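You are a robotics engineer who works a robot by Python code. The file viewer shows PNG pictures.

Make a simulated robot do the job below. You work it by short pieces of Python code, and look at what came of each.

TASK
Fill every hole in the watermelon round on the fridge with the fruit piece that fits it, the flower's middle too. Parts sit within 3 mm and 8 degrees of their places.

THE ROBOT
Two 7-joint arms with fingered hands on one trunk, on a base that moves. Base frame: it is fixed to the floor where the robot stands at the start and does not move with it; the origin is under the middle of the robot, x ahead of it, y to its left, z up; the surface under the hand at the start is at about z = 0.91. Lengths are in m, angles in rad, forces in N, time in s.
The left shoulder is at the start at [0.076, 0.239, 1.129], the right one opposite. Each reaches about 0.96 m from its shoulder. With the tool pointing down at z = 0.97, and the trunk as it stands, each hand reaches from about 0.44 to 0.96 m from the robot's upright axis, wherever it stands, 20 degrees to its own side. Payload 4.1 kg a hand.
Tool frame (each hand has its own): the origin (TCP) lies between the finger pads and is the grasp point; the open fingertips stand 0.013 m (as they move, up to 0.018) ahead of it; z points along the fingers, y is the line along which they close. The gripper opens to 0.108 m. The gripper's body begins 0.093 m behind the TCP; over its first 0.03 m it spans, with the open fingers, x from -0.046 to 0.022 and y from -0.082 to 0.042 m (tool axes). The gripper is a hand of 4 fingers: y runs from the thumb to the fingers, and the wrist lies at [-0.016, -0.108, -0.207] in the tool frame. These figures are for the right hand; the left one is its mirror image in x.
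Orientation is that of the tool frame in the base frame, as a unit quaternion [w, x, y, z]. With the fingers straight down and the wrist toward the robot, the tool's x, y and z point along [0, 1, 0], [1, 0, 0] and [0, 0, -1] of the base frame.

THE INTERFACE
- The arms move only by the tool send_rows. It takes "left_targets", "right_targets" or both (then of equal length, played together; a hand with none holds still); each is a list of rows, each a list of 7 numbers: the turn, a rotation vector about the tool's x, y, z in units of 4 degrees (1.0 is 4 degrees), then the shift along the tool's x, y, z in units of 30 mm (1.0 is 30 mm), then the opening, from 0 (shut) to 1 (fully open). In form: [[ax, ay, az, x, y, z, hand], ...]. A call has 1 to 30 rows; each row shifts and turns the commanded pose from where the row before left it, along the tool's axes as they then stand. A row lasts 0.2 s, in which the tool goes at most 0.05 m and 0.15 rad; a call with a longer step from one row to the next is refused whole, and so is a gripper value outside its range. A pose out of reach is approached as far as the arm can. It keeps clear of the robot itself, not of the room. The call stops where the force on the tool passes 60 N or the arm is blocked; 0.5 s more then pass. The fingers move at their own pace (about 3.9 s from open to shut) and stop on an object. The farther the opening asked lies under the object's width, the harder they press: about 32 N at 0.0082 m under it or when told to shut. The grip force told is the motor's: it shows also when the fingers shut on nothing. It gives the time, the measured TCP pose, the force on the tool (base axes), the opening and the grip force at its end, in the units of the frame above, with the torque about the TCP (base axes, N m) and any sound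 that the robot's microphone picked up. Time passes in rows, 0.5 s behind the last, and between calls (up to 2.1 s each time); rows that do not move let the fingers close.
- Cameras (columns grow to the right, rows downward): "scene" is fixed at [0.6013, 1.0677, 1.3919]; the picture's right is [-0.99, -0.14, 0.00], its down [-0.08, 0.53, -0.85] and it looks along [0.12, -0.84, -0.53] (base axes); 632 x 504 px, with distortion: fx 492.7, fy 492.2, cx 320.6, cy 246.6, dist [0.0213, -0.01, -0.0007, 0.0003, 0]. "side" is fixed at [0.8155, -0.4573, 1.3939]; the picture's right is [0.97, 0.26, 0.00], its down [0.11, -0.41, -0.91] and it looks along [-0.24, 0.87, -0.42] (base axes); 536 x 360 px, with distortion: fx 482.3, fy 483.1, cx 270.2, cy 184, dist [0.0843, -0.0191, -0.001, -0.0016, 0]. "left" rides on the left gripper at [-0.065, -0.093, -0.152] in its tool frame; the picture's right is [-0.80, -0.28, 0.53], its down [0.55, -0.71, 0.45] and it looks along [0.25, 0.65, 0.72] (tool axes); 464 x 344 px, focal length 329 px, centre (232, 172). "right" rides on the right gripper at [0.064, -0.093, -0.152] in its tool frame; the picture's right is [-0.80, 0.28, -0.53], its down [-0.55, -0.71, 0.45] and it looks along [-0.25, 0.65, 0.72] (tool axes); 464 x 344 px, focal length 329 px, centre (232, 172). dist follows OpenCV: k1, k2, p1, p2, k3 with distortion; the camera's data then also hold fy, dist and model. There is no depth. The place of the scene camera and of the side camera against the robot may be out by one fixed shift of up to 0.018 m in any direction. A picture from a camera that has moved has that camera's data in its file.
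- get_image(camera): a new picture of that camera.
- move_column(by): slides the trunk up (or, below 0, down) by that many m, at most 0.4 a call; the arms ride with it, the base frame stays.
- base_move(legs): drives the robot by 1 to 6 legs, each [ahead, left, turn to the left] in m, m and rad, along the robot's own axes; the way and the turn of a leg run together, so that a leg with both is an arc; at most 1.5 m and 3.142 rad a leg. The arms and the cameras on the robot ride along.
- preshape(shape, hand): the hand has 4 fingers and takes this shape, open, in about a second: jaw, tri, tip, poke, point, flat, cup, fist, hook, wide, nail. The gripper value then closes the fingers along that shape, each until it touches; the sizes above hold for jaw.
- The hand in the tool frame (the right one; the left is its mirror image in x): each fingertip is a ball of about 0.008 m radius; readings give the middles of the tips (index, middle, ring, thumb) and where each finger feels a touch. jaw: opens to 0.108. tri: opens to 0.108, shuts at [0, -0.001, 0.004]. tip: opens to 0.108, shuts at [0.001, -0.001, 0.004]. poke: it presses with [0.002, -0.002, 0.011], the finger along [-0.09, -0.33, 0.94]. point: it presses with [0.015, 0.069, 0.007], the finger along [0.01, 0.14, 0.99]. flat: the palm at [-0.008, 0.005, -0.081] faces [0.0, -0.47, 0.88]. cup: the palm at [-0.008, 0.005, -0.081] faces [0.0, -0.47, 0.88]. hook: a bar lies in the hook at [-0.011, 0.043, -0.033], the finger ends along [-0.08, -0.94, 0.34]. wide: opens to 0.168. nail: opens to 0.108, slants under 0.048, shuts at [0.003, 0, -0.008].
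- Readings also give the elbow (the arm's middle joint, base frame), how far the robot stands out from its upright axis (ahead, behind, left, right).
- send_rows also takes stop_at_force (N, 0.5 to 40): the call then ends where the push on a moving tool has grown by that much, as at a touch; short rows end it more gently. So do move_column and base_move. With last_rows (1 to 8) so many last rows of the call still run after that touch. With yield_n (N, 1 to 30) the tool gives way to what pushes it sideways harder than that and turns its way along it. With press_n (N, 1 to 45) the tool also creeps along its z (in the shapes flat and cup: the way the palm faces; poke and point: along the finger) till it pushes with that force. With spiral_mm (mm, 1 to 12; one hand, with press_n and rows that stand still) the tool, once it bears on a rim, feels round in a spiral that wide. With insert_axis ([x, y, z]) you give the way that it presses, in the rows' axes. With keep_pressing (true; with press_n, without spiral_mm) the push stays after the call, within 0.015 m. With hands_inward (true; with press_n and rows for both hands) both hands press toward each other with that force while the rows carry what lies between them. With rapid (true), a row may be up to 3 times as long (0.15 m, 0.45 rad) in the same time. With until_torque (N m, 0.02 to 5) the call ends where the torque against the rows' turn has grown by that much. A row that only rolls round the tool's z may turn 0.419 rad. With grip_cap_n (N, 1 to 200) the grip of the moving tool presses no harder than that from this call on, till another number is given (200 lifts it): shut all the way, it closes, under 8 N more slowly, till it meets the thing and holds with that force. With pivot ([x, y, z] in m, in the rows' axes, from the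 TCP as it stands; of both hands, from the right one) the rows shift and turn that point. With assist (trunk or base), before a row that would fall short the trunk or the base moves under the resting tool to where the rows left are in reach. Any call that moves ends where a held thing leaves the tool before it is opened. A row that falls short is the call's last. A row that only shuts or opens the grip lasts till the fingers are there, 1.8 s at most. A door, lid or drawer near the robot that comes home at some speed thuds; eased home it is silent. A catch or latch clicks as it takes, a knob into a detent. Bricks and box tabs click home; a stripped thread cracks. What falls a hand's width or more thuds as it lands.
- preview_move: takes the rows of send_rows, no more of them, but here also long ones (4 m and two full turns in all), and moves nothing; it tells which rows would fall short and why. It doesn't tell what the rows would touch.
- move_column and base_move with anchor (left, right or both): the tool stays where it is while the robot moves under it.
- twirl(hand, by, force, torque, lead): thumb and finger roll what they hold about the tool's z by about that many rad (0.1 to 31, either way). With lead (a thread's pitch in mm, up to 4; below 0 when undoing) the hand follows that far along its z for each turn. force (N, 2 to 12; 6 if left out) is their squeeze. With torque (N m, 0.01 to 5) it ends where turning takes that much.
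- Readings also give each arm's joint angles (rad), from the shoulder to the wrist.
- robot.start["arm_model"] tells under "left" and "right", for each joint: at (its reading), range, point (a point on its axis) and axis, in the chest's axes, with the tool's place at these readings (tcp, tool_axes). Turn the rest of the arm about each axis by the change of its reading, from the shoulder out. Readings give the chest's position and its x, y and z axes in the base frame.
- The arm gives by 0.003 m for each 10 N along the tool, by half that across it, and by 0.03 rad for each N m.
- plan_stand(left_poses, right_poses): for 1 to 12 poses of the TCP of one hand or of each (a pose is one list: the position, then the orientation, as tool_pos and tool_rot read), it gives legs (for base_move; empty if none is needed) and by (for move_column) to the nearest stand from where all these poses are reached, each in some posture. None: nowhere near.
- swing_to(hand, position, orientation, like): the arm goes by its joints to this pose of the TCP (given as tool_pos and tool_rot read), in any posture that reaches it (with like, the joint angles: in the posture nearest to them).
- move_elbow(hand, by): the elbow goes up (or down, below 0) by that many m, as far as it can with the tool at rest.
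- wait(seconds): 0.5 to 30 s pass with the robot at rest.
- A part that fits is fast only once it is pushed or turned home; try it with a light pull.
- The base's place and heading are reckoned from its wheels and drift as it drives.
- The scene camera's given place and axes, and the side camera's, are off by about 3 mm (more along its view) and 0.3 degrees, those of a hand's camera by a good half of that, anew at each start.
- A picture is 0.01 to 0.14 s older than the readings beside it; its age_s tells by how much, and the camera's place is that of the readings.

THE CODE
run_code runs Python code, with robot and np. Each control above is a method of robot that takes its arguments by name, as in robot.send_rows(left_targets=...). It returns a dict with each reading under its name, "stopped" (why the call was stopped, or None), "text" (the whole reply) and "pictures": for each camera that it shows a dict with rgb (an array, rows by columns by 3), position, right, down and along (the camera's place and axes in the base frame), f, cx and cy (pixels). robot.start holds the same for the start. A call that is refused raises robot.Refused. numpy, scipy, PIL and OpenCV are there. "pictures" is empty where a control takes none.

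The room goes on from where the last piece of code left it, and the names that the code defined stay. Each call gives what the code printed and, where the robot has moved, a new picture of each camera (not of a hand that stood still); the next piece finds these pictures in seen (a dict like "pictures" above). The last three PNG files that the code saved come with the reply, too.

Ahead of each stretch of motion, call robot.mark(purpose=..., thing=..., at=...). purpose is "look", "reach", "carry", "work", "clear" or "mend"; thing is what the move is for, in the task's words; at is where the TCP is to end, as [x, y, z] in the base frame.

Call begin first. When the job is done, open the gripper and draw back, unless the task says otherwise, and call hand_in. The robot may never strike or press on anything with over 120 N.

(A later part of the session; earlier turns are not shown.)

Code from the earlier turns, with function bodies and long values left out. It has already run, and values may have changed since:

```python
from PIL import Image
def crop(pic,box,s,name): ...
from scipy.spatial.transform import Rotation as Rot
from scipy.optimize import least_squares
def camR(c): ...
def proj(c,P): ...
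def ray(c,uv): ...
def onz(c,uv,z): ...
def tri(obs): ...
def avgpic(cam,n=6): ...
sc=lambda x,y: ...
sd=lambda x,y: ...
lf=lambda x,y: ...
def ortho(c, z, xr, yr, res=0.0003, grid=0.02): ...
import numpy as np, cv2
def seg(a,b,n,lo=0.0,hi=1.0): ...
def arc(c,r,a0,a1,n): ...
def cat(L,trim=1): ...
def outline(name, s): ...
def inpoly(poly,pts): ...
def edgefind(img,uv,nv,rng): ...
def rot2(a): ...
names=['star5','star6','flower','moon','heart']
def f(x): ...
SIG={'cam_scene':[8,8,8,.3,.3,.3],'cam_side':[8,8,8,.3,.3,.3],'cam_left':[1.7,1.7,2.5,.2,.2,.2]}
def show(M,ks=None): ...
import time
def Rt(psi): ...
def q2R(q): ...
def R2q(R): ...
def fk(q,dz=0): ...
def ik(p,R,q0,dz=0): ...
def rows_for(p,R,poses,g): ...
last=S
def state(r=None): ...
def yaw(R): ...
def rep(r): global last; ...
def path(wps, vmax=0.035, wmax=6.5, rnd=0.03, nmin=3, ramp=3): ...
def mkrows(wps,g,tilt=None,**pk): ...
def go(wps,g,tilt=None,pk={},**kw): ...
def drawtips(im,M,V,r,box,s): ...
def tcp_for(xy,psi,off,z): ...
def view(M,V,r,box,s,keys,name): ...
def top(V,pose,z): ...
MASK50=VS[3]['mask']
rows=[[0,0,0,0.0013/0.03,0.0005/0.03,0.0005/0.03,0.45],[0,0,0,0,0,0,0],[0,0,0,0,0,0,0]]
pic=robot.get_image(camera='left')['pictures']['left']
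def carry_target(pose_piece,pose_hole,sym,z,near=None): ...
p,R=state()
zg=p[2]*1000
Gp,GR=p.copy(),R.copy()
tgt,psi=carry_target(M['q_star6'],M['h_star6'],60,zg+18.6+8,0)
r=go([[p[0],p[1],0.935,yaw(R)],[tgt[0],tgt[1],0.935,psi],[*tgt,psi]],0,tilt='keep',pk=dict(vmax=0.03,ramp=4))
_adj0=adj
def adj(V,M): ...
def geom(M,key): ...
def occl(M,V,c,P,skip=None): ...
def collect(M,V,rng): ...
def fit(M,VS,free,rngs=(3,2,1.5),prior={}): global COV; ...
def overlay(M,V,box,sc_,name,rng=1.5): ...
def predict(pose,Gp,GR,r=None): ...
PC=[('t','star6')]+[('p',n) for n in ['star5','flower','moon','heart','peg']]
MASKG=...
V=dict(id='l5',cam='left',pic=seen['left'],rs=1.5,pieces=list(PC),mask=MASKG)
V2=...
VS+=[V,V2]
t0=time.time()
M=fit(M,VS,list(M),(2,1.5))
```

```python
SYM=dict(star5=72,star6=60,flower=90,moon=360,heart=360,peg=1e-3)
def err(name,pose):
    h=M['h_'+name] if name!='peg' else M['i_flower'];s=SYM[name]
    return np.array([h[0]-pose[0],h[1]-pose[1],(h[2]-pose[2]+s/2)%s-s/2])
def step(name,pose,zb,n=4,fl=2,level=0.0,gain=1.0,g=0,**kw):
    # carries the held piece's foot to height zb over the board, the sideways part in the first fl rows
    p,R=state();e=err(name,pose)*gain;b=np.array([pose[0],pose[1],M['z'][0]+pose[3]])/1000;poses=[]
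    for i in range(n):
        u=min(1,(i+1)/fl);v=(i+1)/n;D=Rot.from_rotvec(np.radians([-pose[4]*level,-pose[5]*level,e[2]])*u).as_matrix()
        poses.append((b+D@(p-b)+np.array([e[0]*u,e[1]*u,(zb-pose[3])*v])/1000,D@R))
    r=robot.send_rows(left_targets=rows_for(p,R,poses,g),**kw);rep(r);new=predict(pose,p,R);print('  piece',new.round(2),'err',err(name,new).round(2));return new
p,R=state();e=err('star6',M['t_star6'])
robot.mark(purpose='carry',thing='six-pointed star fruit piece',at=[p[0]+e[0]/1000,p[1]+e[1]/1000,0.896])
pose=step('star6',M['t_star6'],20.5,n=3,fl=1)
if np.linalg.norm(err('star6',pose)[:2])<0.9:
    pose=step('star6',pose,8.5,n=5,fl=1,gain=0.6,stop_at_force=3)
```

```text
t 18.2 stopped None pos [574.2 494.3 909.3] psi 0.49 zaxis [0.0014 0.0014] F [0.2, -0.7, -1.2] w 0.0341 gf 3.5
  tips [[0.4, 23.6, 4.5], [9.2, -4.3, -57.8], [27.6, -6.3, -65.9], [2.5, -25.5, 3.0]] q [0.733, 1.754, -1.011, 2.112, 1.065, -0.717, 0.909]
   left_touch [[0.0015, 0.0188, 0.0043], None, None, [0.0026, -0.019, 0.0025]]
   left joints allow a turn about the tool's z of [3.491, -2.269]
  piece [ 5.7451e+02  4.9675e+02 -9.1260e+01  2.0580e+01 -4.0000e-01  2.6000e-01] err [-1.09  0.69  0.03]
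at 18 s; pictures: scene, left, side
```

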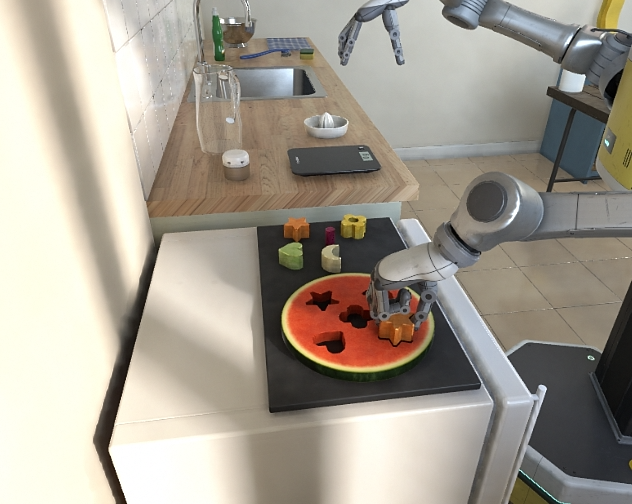

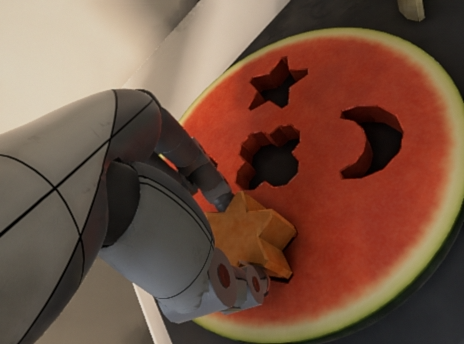

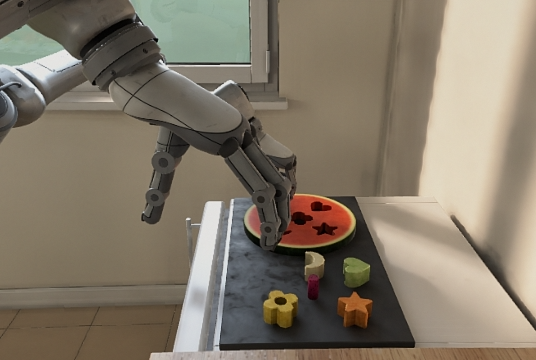

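```python
np.set_printoptions(suppress=True)
def measure(name,pose,lmask,smask,dmask=None,pics=None,holes=None,rngs=(3,2,1.5),sg=(2,2,2,1.5,1.5,1.5),keep=None):
    global M,VM
    pics=pics or seen;i=keep or 'm';hs=holes if holes is not None else HOLES
    VM=[dict(id='l'+i,cam='left',pic=pics['left'],rs=1.5,pieces=list(PC),mask=lmask,holes=hs),dict(id='sc'+i,cam='scene',pic=pics['scene'],pieces=list(PC),mask=smask,holes=hs)]
    if dmask is not None: VM.append(dict(id='sd'+i,cam='side',pic=pics['side'],pieces=list(PC),mask=dmask+VS[1]['mask'],holes=hs))
    M['v_l'+i]=np.zeros(6);M['t_'+name]=np.array(pose)
    M=fit(M,VM,['v_l'+i,'t_'+name],rngs,prior={'t_'+name:(np.array(pose),np.array(sg))})
    if keep: VS.extend(VM)
    q=M['t_'+name];print('pred',np.round(pose,2),'\nmeas',q.round(2),'sd',COV['t_'+name].round(2),'\nv',M['v_l'+i].round(2),'ERR',err(name,q).round(2))
    overlay(M,VM[0],(170,140,370,320),5,'a.png');ims=[]
    for V in VM[1:]:
        u=proj(adj(V,M),np.array([q[0],q[1],M['z'][0]+q[3]+15])/1000)[0].astype(int);ims.append(overlay(M,V,(u[0]-35,u[1]-35,u[0]+35,u[1]+35),10,None));print(V['cam'],'box origin',u-35)
    Image.fromarray(np.hstack(ims)).save('b.png');return q.copy()
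HOLES=list(names)
pose=measure('star6',pose,MASKG,[[(365,272),(440,230),(445,292),(427,330),(411,330),(409,314),(389,314),(385,324),(365,320)]],keep='6')
```

```text
{'l6': (366, 0.25), 'sc6': (777, 0.14)}
pred [574.51 496.75 -91.26  20.58  -0.4    0.26] 
meas [573.63 495.94 -91.13  20.29  -0.22  -0.43] sd [0.26 0.3  0.49 0.27 0.83 0.61] 
v [-0.31  0.04 -0.09 -0.    0.07  0.02] ERR [-0.21  1.5  -0.1 ]
scene box origin [361 290]
at 18 s; pictures: a.png, b.png
```

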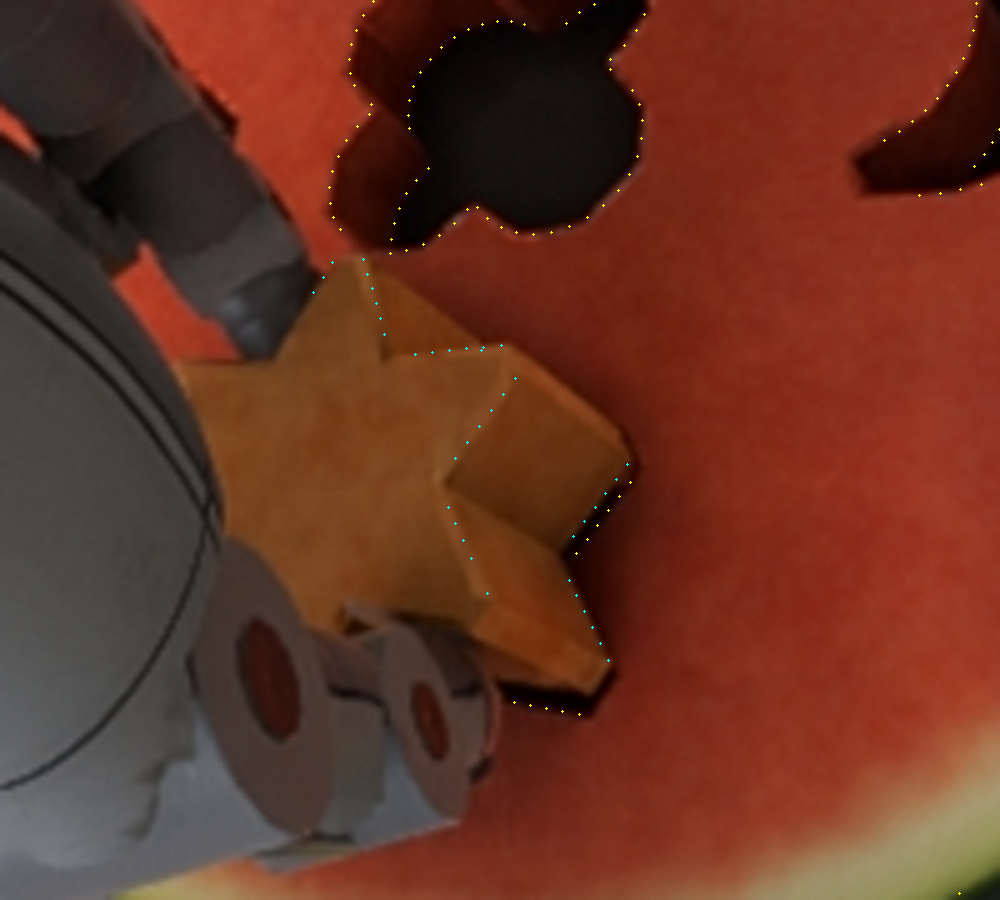

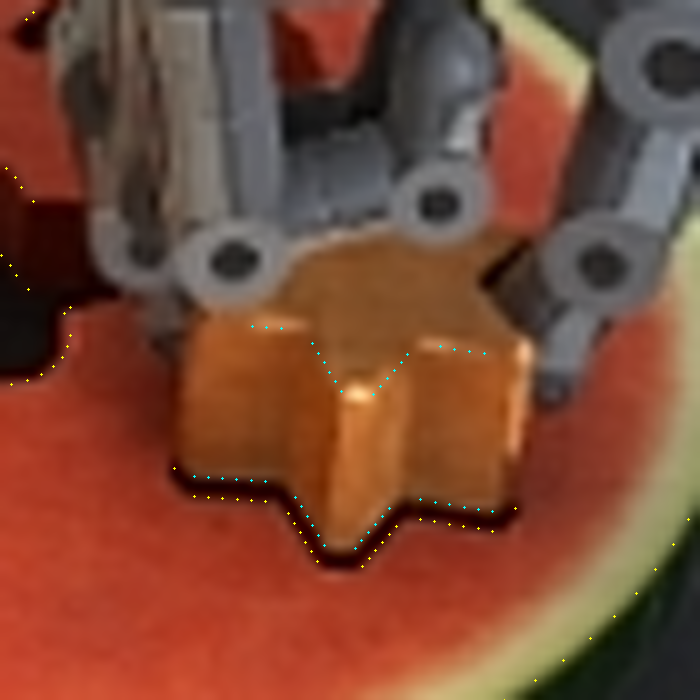

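```python
def step(name,pose,zb,n=4,fl=1,level=0.0,gain=1.0,g=0,first=0.3,**kw):
    p,R=state();e=err(name,pose)*gain;b=np.array([pose[0],pose[1],M['z'][0]+pose[3]])/1000;poses=[]
    vv=np.cumsum([first]*fl+[1]*(n-fl));vv=vv/vv[-1]
    for i in range(n):
        u=min(1,(i+1)/fl);D=Rot.from_rotvec(np.radians([-pose[4]*level,-pose[5]*level,e[2]])*u).as_matrix()
        poses.append((b+D@(p-b)+np.array([e[0]*u,e[1]*u,(zb-pose[3])*vv[i]])/1000,D@R))
    r=robot.send_rows(left_targets=rows_for(p,R,poses,g),**kw);rep(r);new=predict(pose,p,R);print('  piece',new.round(2),'err',err(name,new).round(2));return new
pose=step('star6',pose,6.5,n=6,gain=0.8,first=0.1,stop_at_force=3)
```

```text
t 20.1 stopped stopped in row 6 (left hand): the force on the tool changed by as much as was asked; the commanded pose now lies on the row's line, as far along as the tool got pos [572.7 496.4 896.1] psi 0.49 zaxis [0.0014 0.0014] F [-0.1, -0.5, 2.0] w 0.0342 gf 3.0
  tips [[-0.8, 24.4, 4.1], [9.2, -4.3, -57.8], [27.6, -6.3, -65.9], [2.5, -25.5, 3.0]] q [0.71, 1.745, -1.018, 2.103, 1.035, -0.702, 0.923]
   left_touch [[0.0001, 0.02, 0.0042], None, None, [0.0005, -0.0227, 0.0073]]
   left joints allow a turn about the tool's z of [3.491, -2.269]
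   stopped in row 6 (left hand) the force on the tool changed by as much as was asked; the commanded pose now lies on the row's line, as far along as the tool got
  piece [572.13 498.04 -91.13   7.09  -0.22  -0.43] err [ 1.29 -0.6  -0.1 ]
at 20 s; pictures: scene, left, side
```

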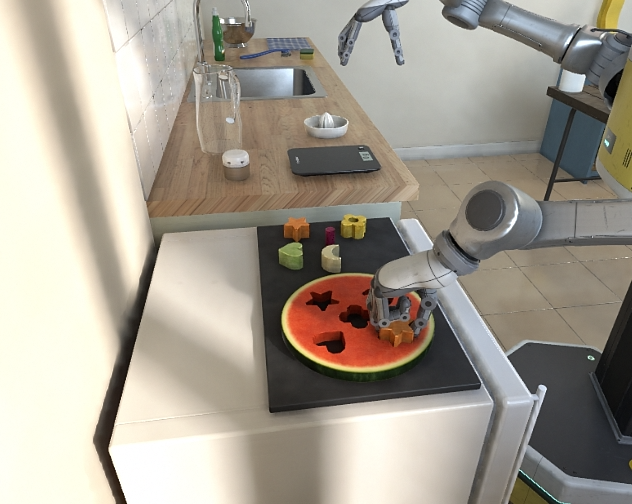

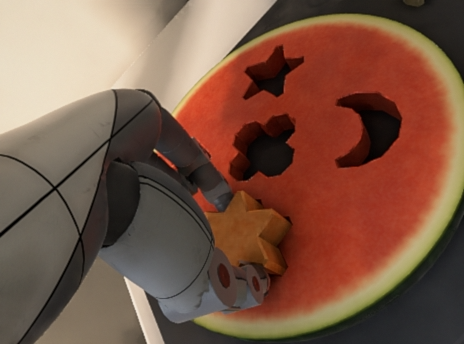

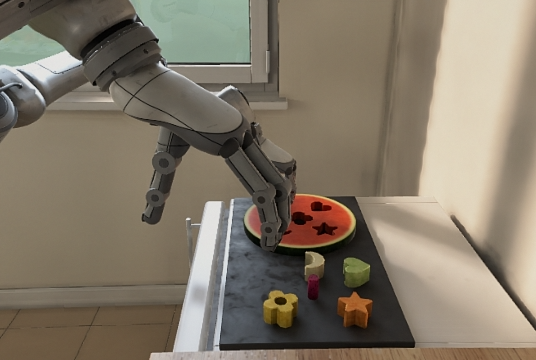

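```python
p,R=state();robot.mark(purpose='clear',thing='six-pointed star fruit piece',at=[p[0],p[1],p[2]+0.001])
r=robot.send_rows(left_targets=[[0,0,0,0,0,-0.0007/0.03,0.40],[0,0,0,0,0,0,0.46]]);rep(r)
def grab(): return {k:robot.get_image(camera=k)['pictures'][k] for k in('left','scene','side')}
pics=grab()
q=measure('star6',np.r_[M['h_star6'],0,0,0],MASK50,[[(363,275),(440,230),(445,296),(429,335),(412,335),(409,320),(389,320),(384,330),(363,326)]],pics=pics)
```

```text
t 22.1 stopped None pos [572.6 496.8 897.8] psi 0.49 zaxis [0.0028 0.0028] F [0.0, 0.4, -0.6] w 0.0524 gf 0.1
  tips [[-0.2, 33.4, 4.0], [9.1, -4.1, -50.3], [27.0, -8.3, -60.5], [3.2, -33.6, 2.7]] q [0.709, 1.745, -1.018, 2.103, 1.033, -0.698, 0.923]
   left joints allow a turn about the tool's z of [3.491, -2.269]
{'lm': (367, 0.28), 'scm': (764, 0.14)}
pred [573.42 497.44  88.77   0.     0.     0.  ] 
meas [573.03 497.96  89.37  -0.27   0.08   0.42] sd [0.36 0.61 0.45 0.32 0.97 0.74] 
v [-1.17  0.34  0.79 -0.01  0.01  0.11] ERR [ 0.39 -0.52 -0.59]
scene box origin [360 301]
at 22 s; pictures: scene, left, side, a.png, b.png
```

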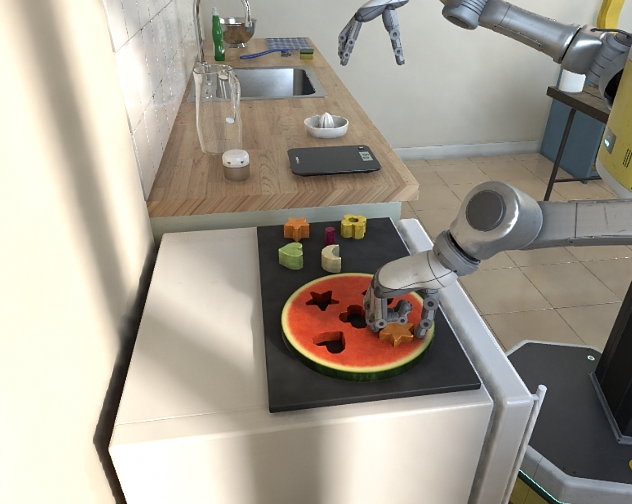

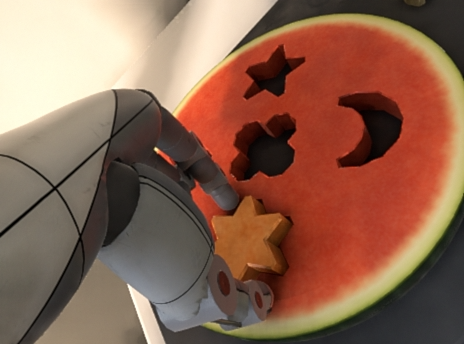

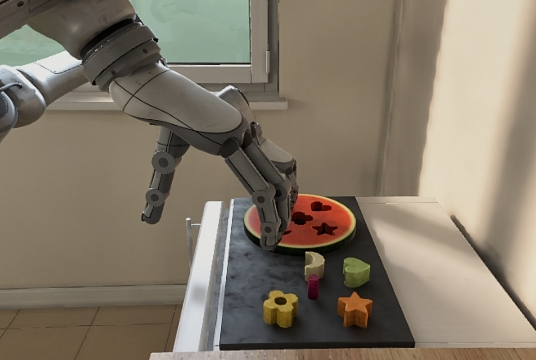

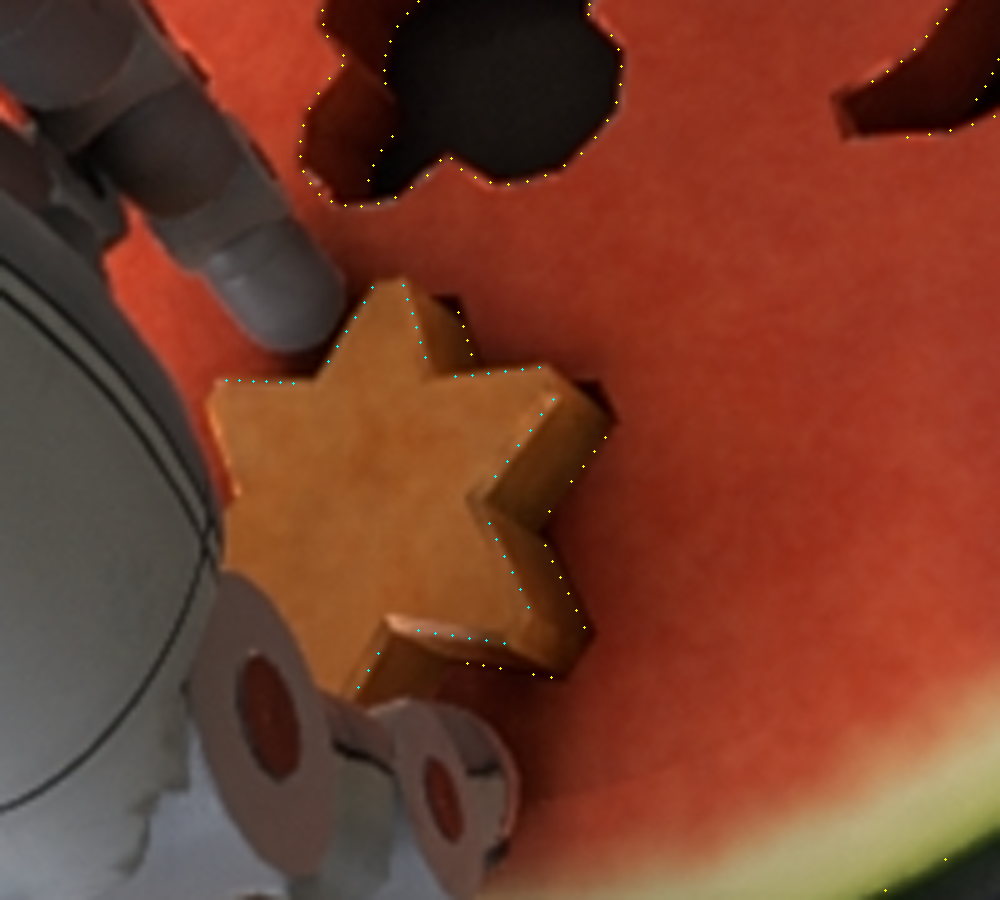

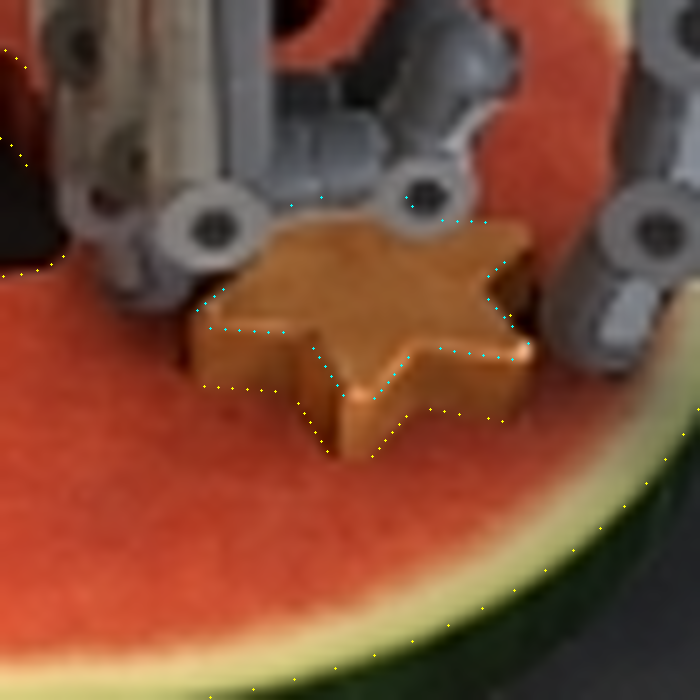

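```python
M['i_star6']=q.copy();HOLES.remove('star6');PC=[('i','star6')]+[('p',n) for n in ['star5','flower','moon','heart','peg']]
VS=[V for V in VS if V['id'] not in('l6','sc6')];M['t_star6']=np.array([571.61,499.85,-91.26,26.68,-0.4,0.26])
OFF=[1.6,-0.4];bias=M['v_lm'][:3]/1000
x,y,h=M['p_flower'];psi=h-45+2;tgt=np.array(tcp_for([x,y],psi,OFF,889.5))
robot.mark(purpose='reach',thing='flower fruit piece',at=tgt.tolist());t=tgt-bias
p,R=state()
r=go([[p[0],p[1],0.94,yaw(R)],[t[0],t[1],0.945,psi],[*t,psi]],lambda P:np.linspace(0.46,0.53,len(P)),pk=dict(vmax=0.035,ramp=5,rnd=0.035));print(tgt,psi)
pics=grab()
def check(name,pics,mask=MASK50,skip=[]):
    global M
    V=dict(id='lm',cam='left',pic=pics['left'],rs=1.5,pieces=list(PC),mask=mask,holes=HOLES,skip=skip);M['v_lm']=np.zeros(6)
    M=fit(M,[V],['v_lm'],(3,2),prior={'v_lm':(np.zeros(6),np.array([.7,.7,.7,.15,.15,.15]))});p,R=state();pt=p*1000+M['v_lm'][:3]
    print('v',M['v_lm'].round(2),'piece top in tool',(R.T@(np.r_[M['p_'+name][:2],M['z'][3 if name=='peg' else 2]]-pt)).round(2))
    view(M,V,last,(150,150,350,344),5,[(k,n,'top') for k,n in PC],'a.png')
check('flower',pics)
```

```text
18 rows
t 26.0 stopped None pos [669.9 162.2 887.6] psi -3.65 zaxis [-0.0013  0.0043] F [0.5, 0.3, 0.5] w 0.058 gf 0.1
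  tips [[0.2, 35.8, 3.9], [9.1, -4.1, -50.3], [27.0, -8.3, -60.5], [3.7, -36.8, 1.9]] q [1.094, 0.955, -1.136, 2.04, 0.756, -1.351, 1.281]
   left joints allow a turn about the tool's z of [3.84, -1.92]
[0.66855958 0.1648346  0.8895    ] -3.6289219670251995
{'lm': (70, 0.3)}
v [-0.05  0.32  0.23  0.05 -0.    0.01] piece top in tool [ 3.85 -1.84 -4.18]
at 26 s; pictures: scene, left, side, a.png
```

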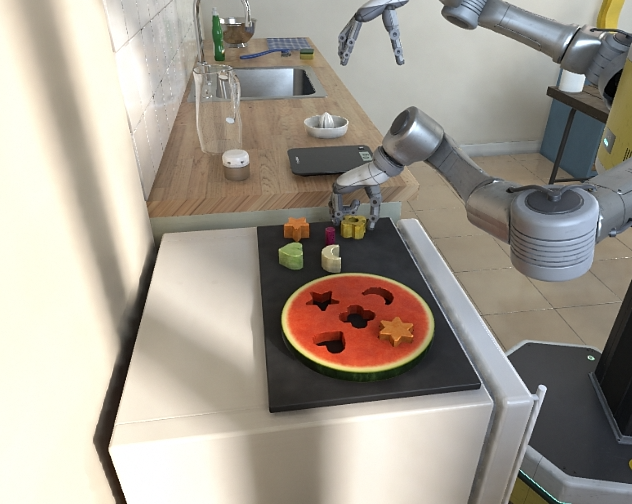

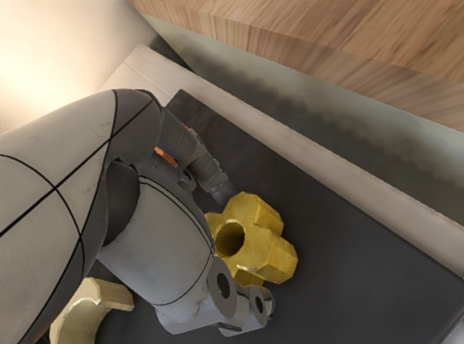

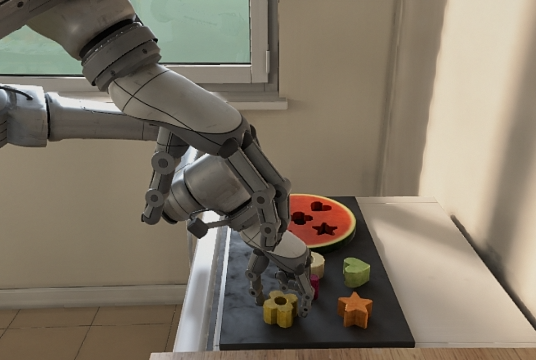

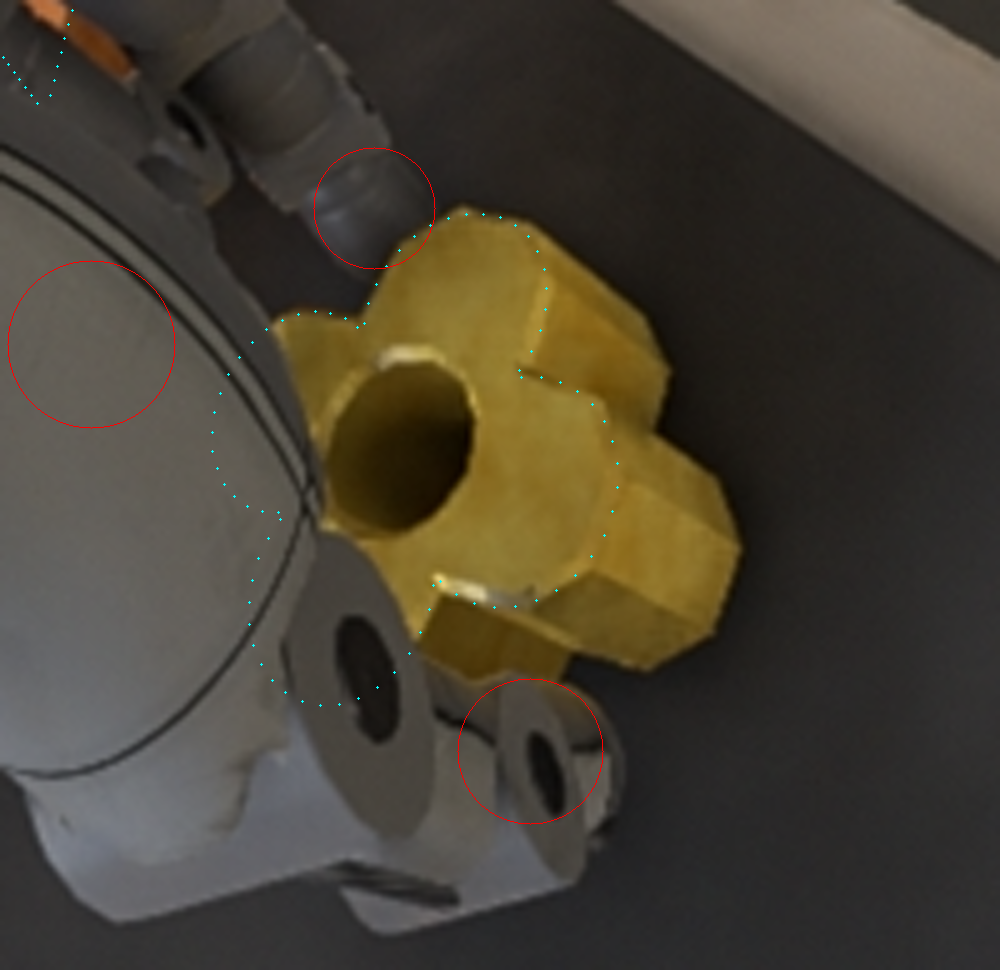

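```python
def close(d,g0,cap=5):
    r=robot.send_rows(left_targets=[[0,0,0,d[0]/30,d[1]/30,d[2]/30,g0],[0,0,0,0,0,0,0],[0,0,0,0,0,0,0]],grip_cap_n=cap);rep(r);return r
def carry(name,thing,near,zc=0.937,hov=6,**pk):
    global Gp,GR
    Gp,GR=state();tgt,psi=carry_target(M['p_'+name],M['h_'+name],SYM[name],Gp[2]*1000+18.6+hov,near)
    robot.mark(purpose='carry',thing=thing,at=tgt)
    go([[Gp[0],Gp[1],zc,yaw(GR)],[tgt[0],tgt[1],zc,psi],[*tgt,psi]],0,tilt='keep',pk=dict(dict(vmax=0.03,ramp=4),**pk));print(tgt,psi)
    return predict(M['p_'+name],Gp,GR)
r=close([1.8,-1.2,-1.5],0.48)
tc=r.get('left_touch')
if tc and tc[0] and tc[3] and r['left_grip_width']>0.03: pose=carry('flower','flower fruit piece',-26);print(pose)
```

```text
t 28.1 stopped None pos [667.9 164.4 889.6] psi -3.65 zaxis [0.0002 0.0057] F [0.8, 0.5, -0.1] w 0.0352 gf 4.6
  tips [[-0.8, 24.1, 3.5], [8.7, -3.3, -59.0], [27.1, -8.2, -66.2], [2.3, -28.0, 3.5]] q [1.094, 0.96, -1.133, 2.046, 0.759, -1.353, 1.281]
   left_mean force [-0.03, 0.03, -0.18]
   left_touch [[0.0004, 0.0197, 0.0043], None, None, [0.0027, -0.0223, 0.0035]]
   left joints allow a turn about the tool's z of [3.84, -1.92]
16 rows
t 31.7 stopped None pos [634.3 463.2 914.2] psi -26.24 zaxis [-0.0021  0.0034] F [0.6, -0.3, 0.2] w 0.0347 gf 5.0
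  tips [[-0.8, 24.1, 3.5], [8.7, -3.2, -61.5], [27.3, -6.3, -68.4], [2.4, -27.6, 2.7]] q [0.897, 1.562, -0.969, 1.85, 1.588, -0.787, 0.073]
   left_touch [[-0.0002, 0.019, 0.0041], None, None, [0.0022, -0.0228, 0.0037]]
   left joints allow a turn about the tool's z of [2.967, -2.793]
[np.float64(0.634062185531089), np.float64(0.462323088728955), np.float64(0.9141999999999999)] -26.341459808810257
[635.30030545 464.91106824  16.77537621  24.59222452  -0.10056465
   0.25510064]
at 32 s; pictures: scene, left, side
```

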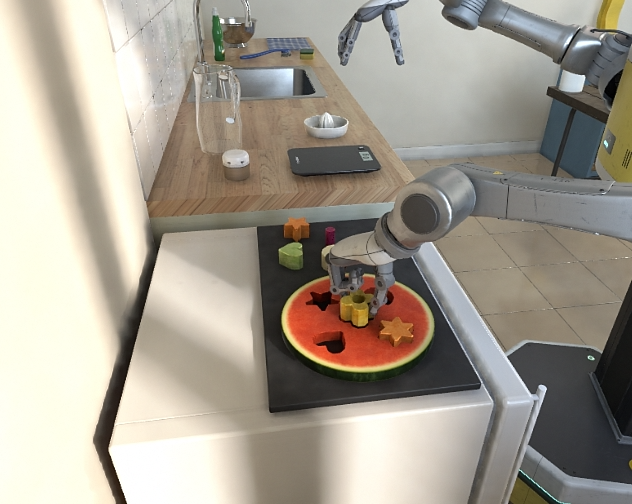

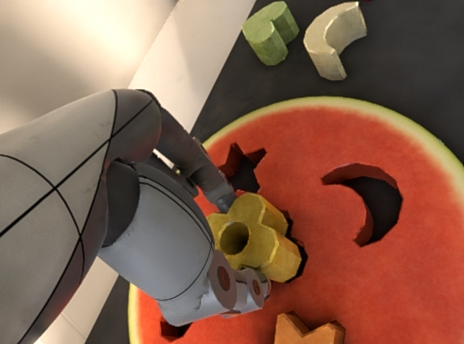

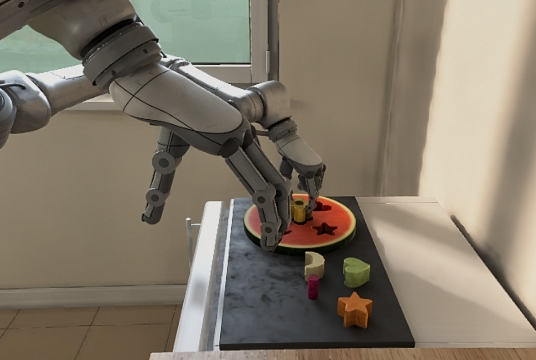

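```python
PC=[('i','star6'),('t','flower')]+[('p',n) for n in ['star5','moon','heart','peg']]
for k in ['v_lm']+['v_l%d'%i for i in range(30)]: SIG[k]=[.6,.6,.6,.13,.13,.13]
pose=measure('flower',pose,MASKG,[[(320,240),(400,190),(440,240),(398,275),(385,318),(372,318),(372,293),(345,295),(340,304),(328,302)]],[[(290,160),(330,160),(318,212),(305,212),(305,195),(290,195)]],keep='7')
M=fit(M,VS,[k for k in M if k not in('v_lm','v_l6')],(2,1.5));show(M);print(err('flower',M['t_flower']))
```

```text
{'l7': (463, 0.22), 'sc7': (641, 0.14), 'sd7': (593, 0.16)}
pred [635.3  464.91  16.78  24.59  -0.1    0.26] 
meas [634.05 466.09  15.92  24.06  -0.09   1.1 ] sd [0.25 0.27 0.54 0.17 0.51 0.46] 
v [-1.62  0.62 -0.29 -0.02  0.12  0.08] ERR [ 1.14 -2.01  0.75]
scene box origin [323 272]
side box origin [264 174]
{'sc0': (998, 0.13), 'sd0': (816, 0.14), 'l0': (911, 0.13), 'l1': (347, 0.15), 'l2': (328, 0.16), 'l3': (413, 0.18), 'l4': (385, 0.2), 'l5': (400, 0.22), 'sc5': (787, 0.14), 'l7': (466, 0.24), 'sc7': (644, 0.12), 'sd7': (590, 0.15)}
s_star5 [32.32, 14.8]
s_star6 [31.64, 16.75]
s_flower [16.43, 12.3]
s_moon [25.49, 21.44, 14.51]
s_heart [29.43, 21.97, 20.87, 22.45, 25.17, 25.62, 22.81, 17.43, 11.13, 7.11]
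s_peg [9.02]
s_bore [10.23]
s_melon [120.82]
p_star5 [784.92, 193.46, 99.0]
p_star6 [629.55, 281.01, -1.11]
p_flower [668.32, 166.04, 39.27]
p_moon [707.56, 298.35, 10.89]
p_heart [772.21, 297.65, 12.52]
p_peg [710.14, 228.52, 0.02]
h_star5 [697.46, 429.78, 102.56]
h_star6 [574.25, 496.57, 88.66]
h_flower [635.85, 463.2, 16.44]
h_moon [598.27, 393.79, -118.25]
h_heart [670.79, 528.02, -118.42]
h_melon [635.99, 462.93, 0.36]
z [861.9, 880.57, 892.07, 902.08]
c [1.14]
cam_scene [3.51, 9.92, -0.22, -0.38, 0.1, 0.04]
cam_side [2.37, 11.69, -0.7, -0.1, 0.2, -0.03]
cam_left [0.93, 1.6, -3.64, -0.07, 0.16, 0.05]
v_l1 [0.25, -0.03, -0.1, 0.01, -0.06, -0.02]
v_l0 [-0.19, -0.15, 0.21, -0.03, 0.01, -0.05]
q_star6 [618.64, 212.88, -60.15]
v_l2 [0.14, 0.27, 0.55, 0.0, -0.07, 0.12]
v_l3 [-0.16, -0.35, 0.37, 0.04, -0.03, -0.09]
v_l4 [-0.48, 0.08, 0.04, 0.03, 0.01, 0.04]
intr [0.38, 0.18]
e [0.39, 0.11, 0.17]
b [0.08, 0.01, 0.45]
t_star6 [572.44, 498.96, -91.4, 26.63, -0.53, 0.12]
v_l5 [1.3, -0.27, -0.86, -0.02, -0.01, -0.02]
v_l6 [-0.31, 0.04, -0.09, -0.0, 0.07, 0.02]
v_lm [-0.05, 0.32, 0.23, 0.05, -0.0, 0.01]
i_star6 [573.78, 496.8, 88.99, 0.19, -0.87, 0.05]
v_l7 [-0.9, 0.33, -0.2, -0.0, 0.11, 0.05]
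t_flower [634.57, 465.34, 15.66, 24.07, 0.01, 1.27]
[ 1.27851048 -2.13532747  0.78456415]
at 32 s; pictures: a.png, b.png
```

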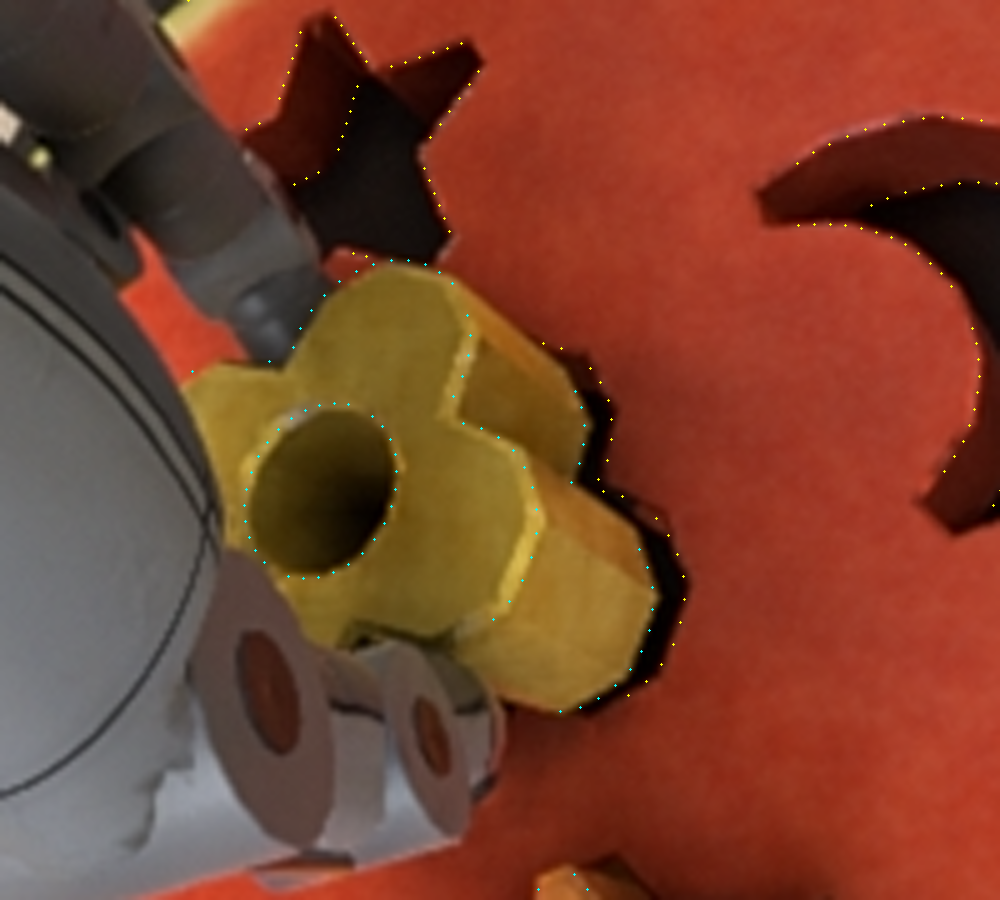

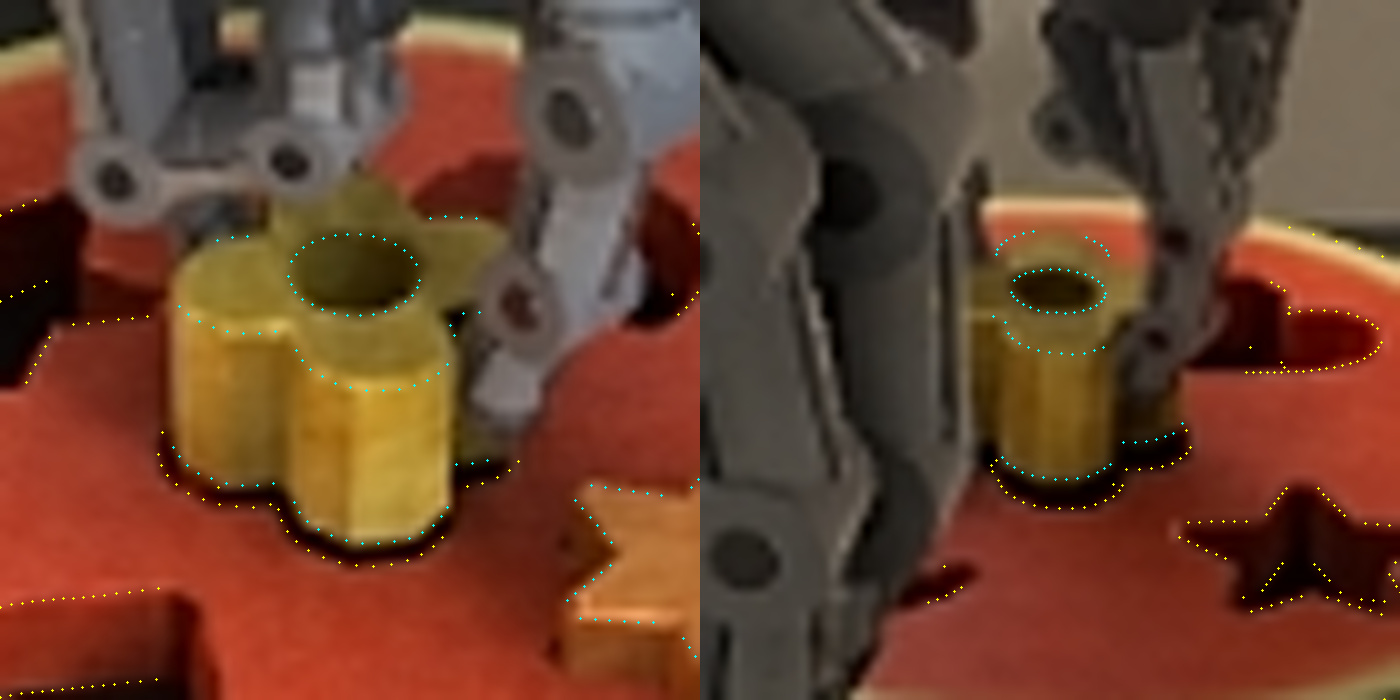

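```python
def insert(name,thing,pose,ztcp=896.7,level=0.5,gain=0.92,n=6):
    p,R=state();e=err(name,pose);robot.mark(purpose='carry',thing=thing,at=[p[0]+e[0]/1000,p[1]+e[1]/1000,ztcp/1000])
    return step(name,pose,pose[3]-(p[2]*1000-ztcp),n=n,gain=gain,level=level,first=0.25,stop_at_force=3)
def release(thing,g):
    p,R=state();robot.mark(purpose='clear',thing=thing,at=p.tolist())
    r=robot.send_rows(left_targets=[[0,0,0,0,0,0,g]]);rep(r)
pose=insert('flower','flower fruit piece',M['t_flower'])
if pose[3]<9: release('flower fruit piece',0.46)
```

```text
t 33.7 stopped stopped in row 6 (left hand): the force on the tool changed by as much as was asked; the commanded pose now lies on the row's line, as far along as the tool got pos [636.6 460.1 896.7] psi -25.74 zaxis [0.0078 0.0026] F [0.9, -0.2, 0.2] w 0.0347 gf 5.2
  tips [[-0.3, 23.6, 3.9], [8.7, -3.2, -61.5], [27.3, -6.3, -68.4], [2.4, -27.6, 2.7]] q [0.867, 1.548, -0.979, 1.859, 1.531, -0.742, 0.11]
   left_touch [[-0.0013, 0.02, 0.0051], None, None, [0.0009, -0.0229, 0.0049]]
   left joints allow a turn about the tool's z of [2.967, -2.793]
   stopped in row 6 (left hand) the force on the tool changed by as much as was asked; the commanded pose now lies on the row's line, as far along as the tool got
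  piece [637.14 462.22  16.17   6.57  -0.05   0.7 ] err [-1.28  0.99  0.27]
t 36.0 stopped None pos [636.4 460.2 896.5] psi -25.74 zaxis [0.0078 0.0026] F [-0.5, 0.0, -0.8] w 0.0492 gf 0.1
  tips [[0.5, 29.8, 3.6], [9.4, -4.0, -51.3], [27.3, -8.0, -59.8], [2.3, -31.9, 3.4]] q [0.867, 1.548, -0.979, 1.861, 1.531, -0.742, 0.11]
   left_mean force [0.06, -0.18, 0.79]
   left joints allow a turn about the tool's z of [2.967, -2.793]
at 36 s; pictures: scene, left, side
```

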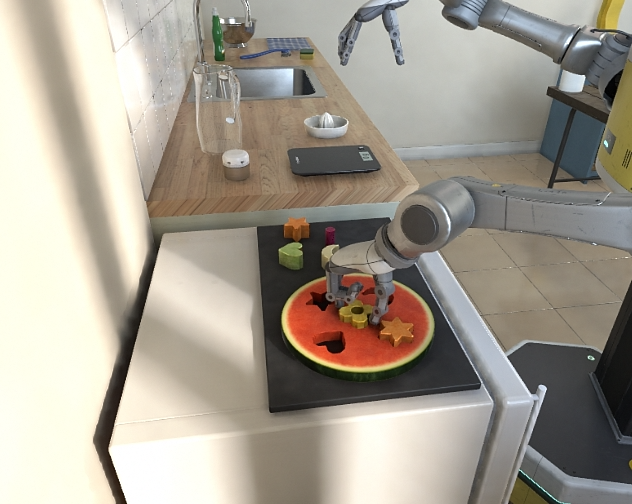

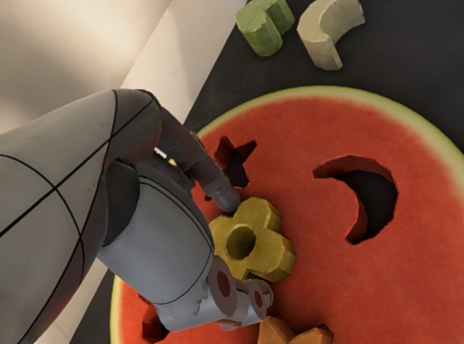

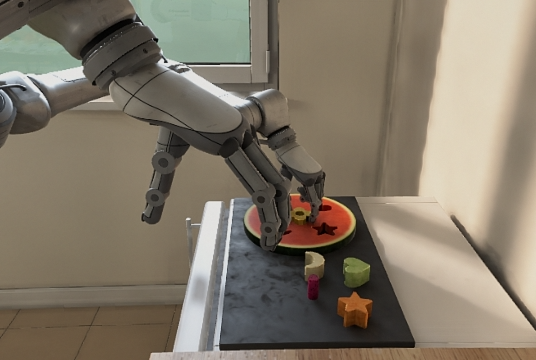

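```python
HOLES.remove('flower')
def seated(name,lmask,smask,dmask=None,pics=None):
    q=measure(name,np.r_[M['h_'+name],0,0,0],lmask,smask,dmask,pics=pics);M['i_'+name]=q.copy();PC[PC.index(('t',name))]=('i',name);return abs(q[3])<1.5
ok=seated('flower',MASK50,[[(320,250),(400,200),(440,250),(398,285),(385,328),(368,328),(370,304),(345,307),(340,310),(324,310)]],[[(290,160),(330,160),(320,222),(306,222),(305,205),(290,205)]])
def reach(name,thing,psi,off,z,g0,g1,zc=0.94,**pk):
    tgt=np.array(tcp_for(M['p_'+name][:2],psi,off,z));robot.mark(purpose='reach',thing=thing,at=tgt.tolist());p,R=state()
    go([[p[0],p[1],zc,yaw(R)],[tgt[0],tgt[1],zc+0.005,psi],[*tgt,psi]],lambda P:np.interp(np.arange(len(P)),[2,len(P)-7],[g0,g1]),pk=dict(dict(vmax=0.035,ramp=5,rnd=0.035),**pk));print(tgt,psi)
if ok:
    reach('star5','five-pointed star fruit piece',M['p_star5'][2]-126+2,[-5.0,-0.3],889.5,0.46,0.46)
    pics=grab();check('star5',pics)
```

```text
{'lm': (367, 0.24), 'scm': (540, 0.13), 'sdm': (539, 0.14)}
pred [635.85 463.2   16.44   0.     0.     0.  ] 
meas [636.33 463.08  16.68   0.14   0.1    0.12] sd [0.4  0.39 0.66 0.2  0.66 0.65] 
v [-0.29 -0.28  0.48 -0.01 -0.03 -0.03] ERR [-0.47  0.13 -0.24]
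scene box origin [321 282]
side box origin [264 184]
16 rows
t 39.5 stopped None pos [787.6 198.3 890.1] psi -25.16 zaxis [0.0017 0.0011] F [-0.1, -0.5, 1.0] w 0.0489 gf 0.1
  tips [[-0.8, 33.8, 4.0], [9.4, -4.0, -51.3], [27.3, -8.0, -59.8], [3.3, -32.8, 3.0]] q [1.189, 0.89, -1.107, 1.545, 1.129, -0.984, 0.517]
   left joints allow a turn about the tool's z of [1.222, -2.269]
[0.78730728 0.19786237 0.8895    ] -24.998150998835442
{'lm': (51, 0.16)}
v [ 0.19 -0.3  -0.16 -0.04 -0.03 -0.03] piece top in tool [-5.33 -0.67 -2.14]
at 40 s; pictures: scene, left, side, b.png, a.png
```

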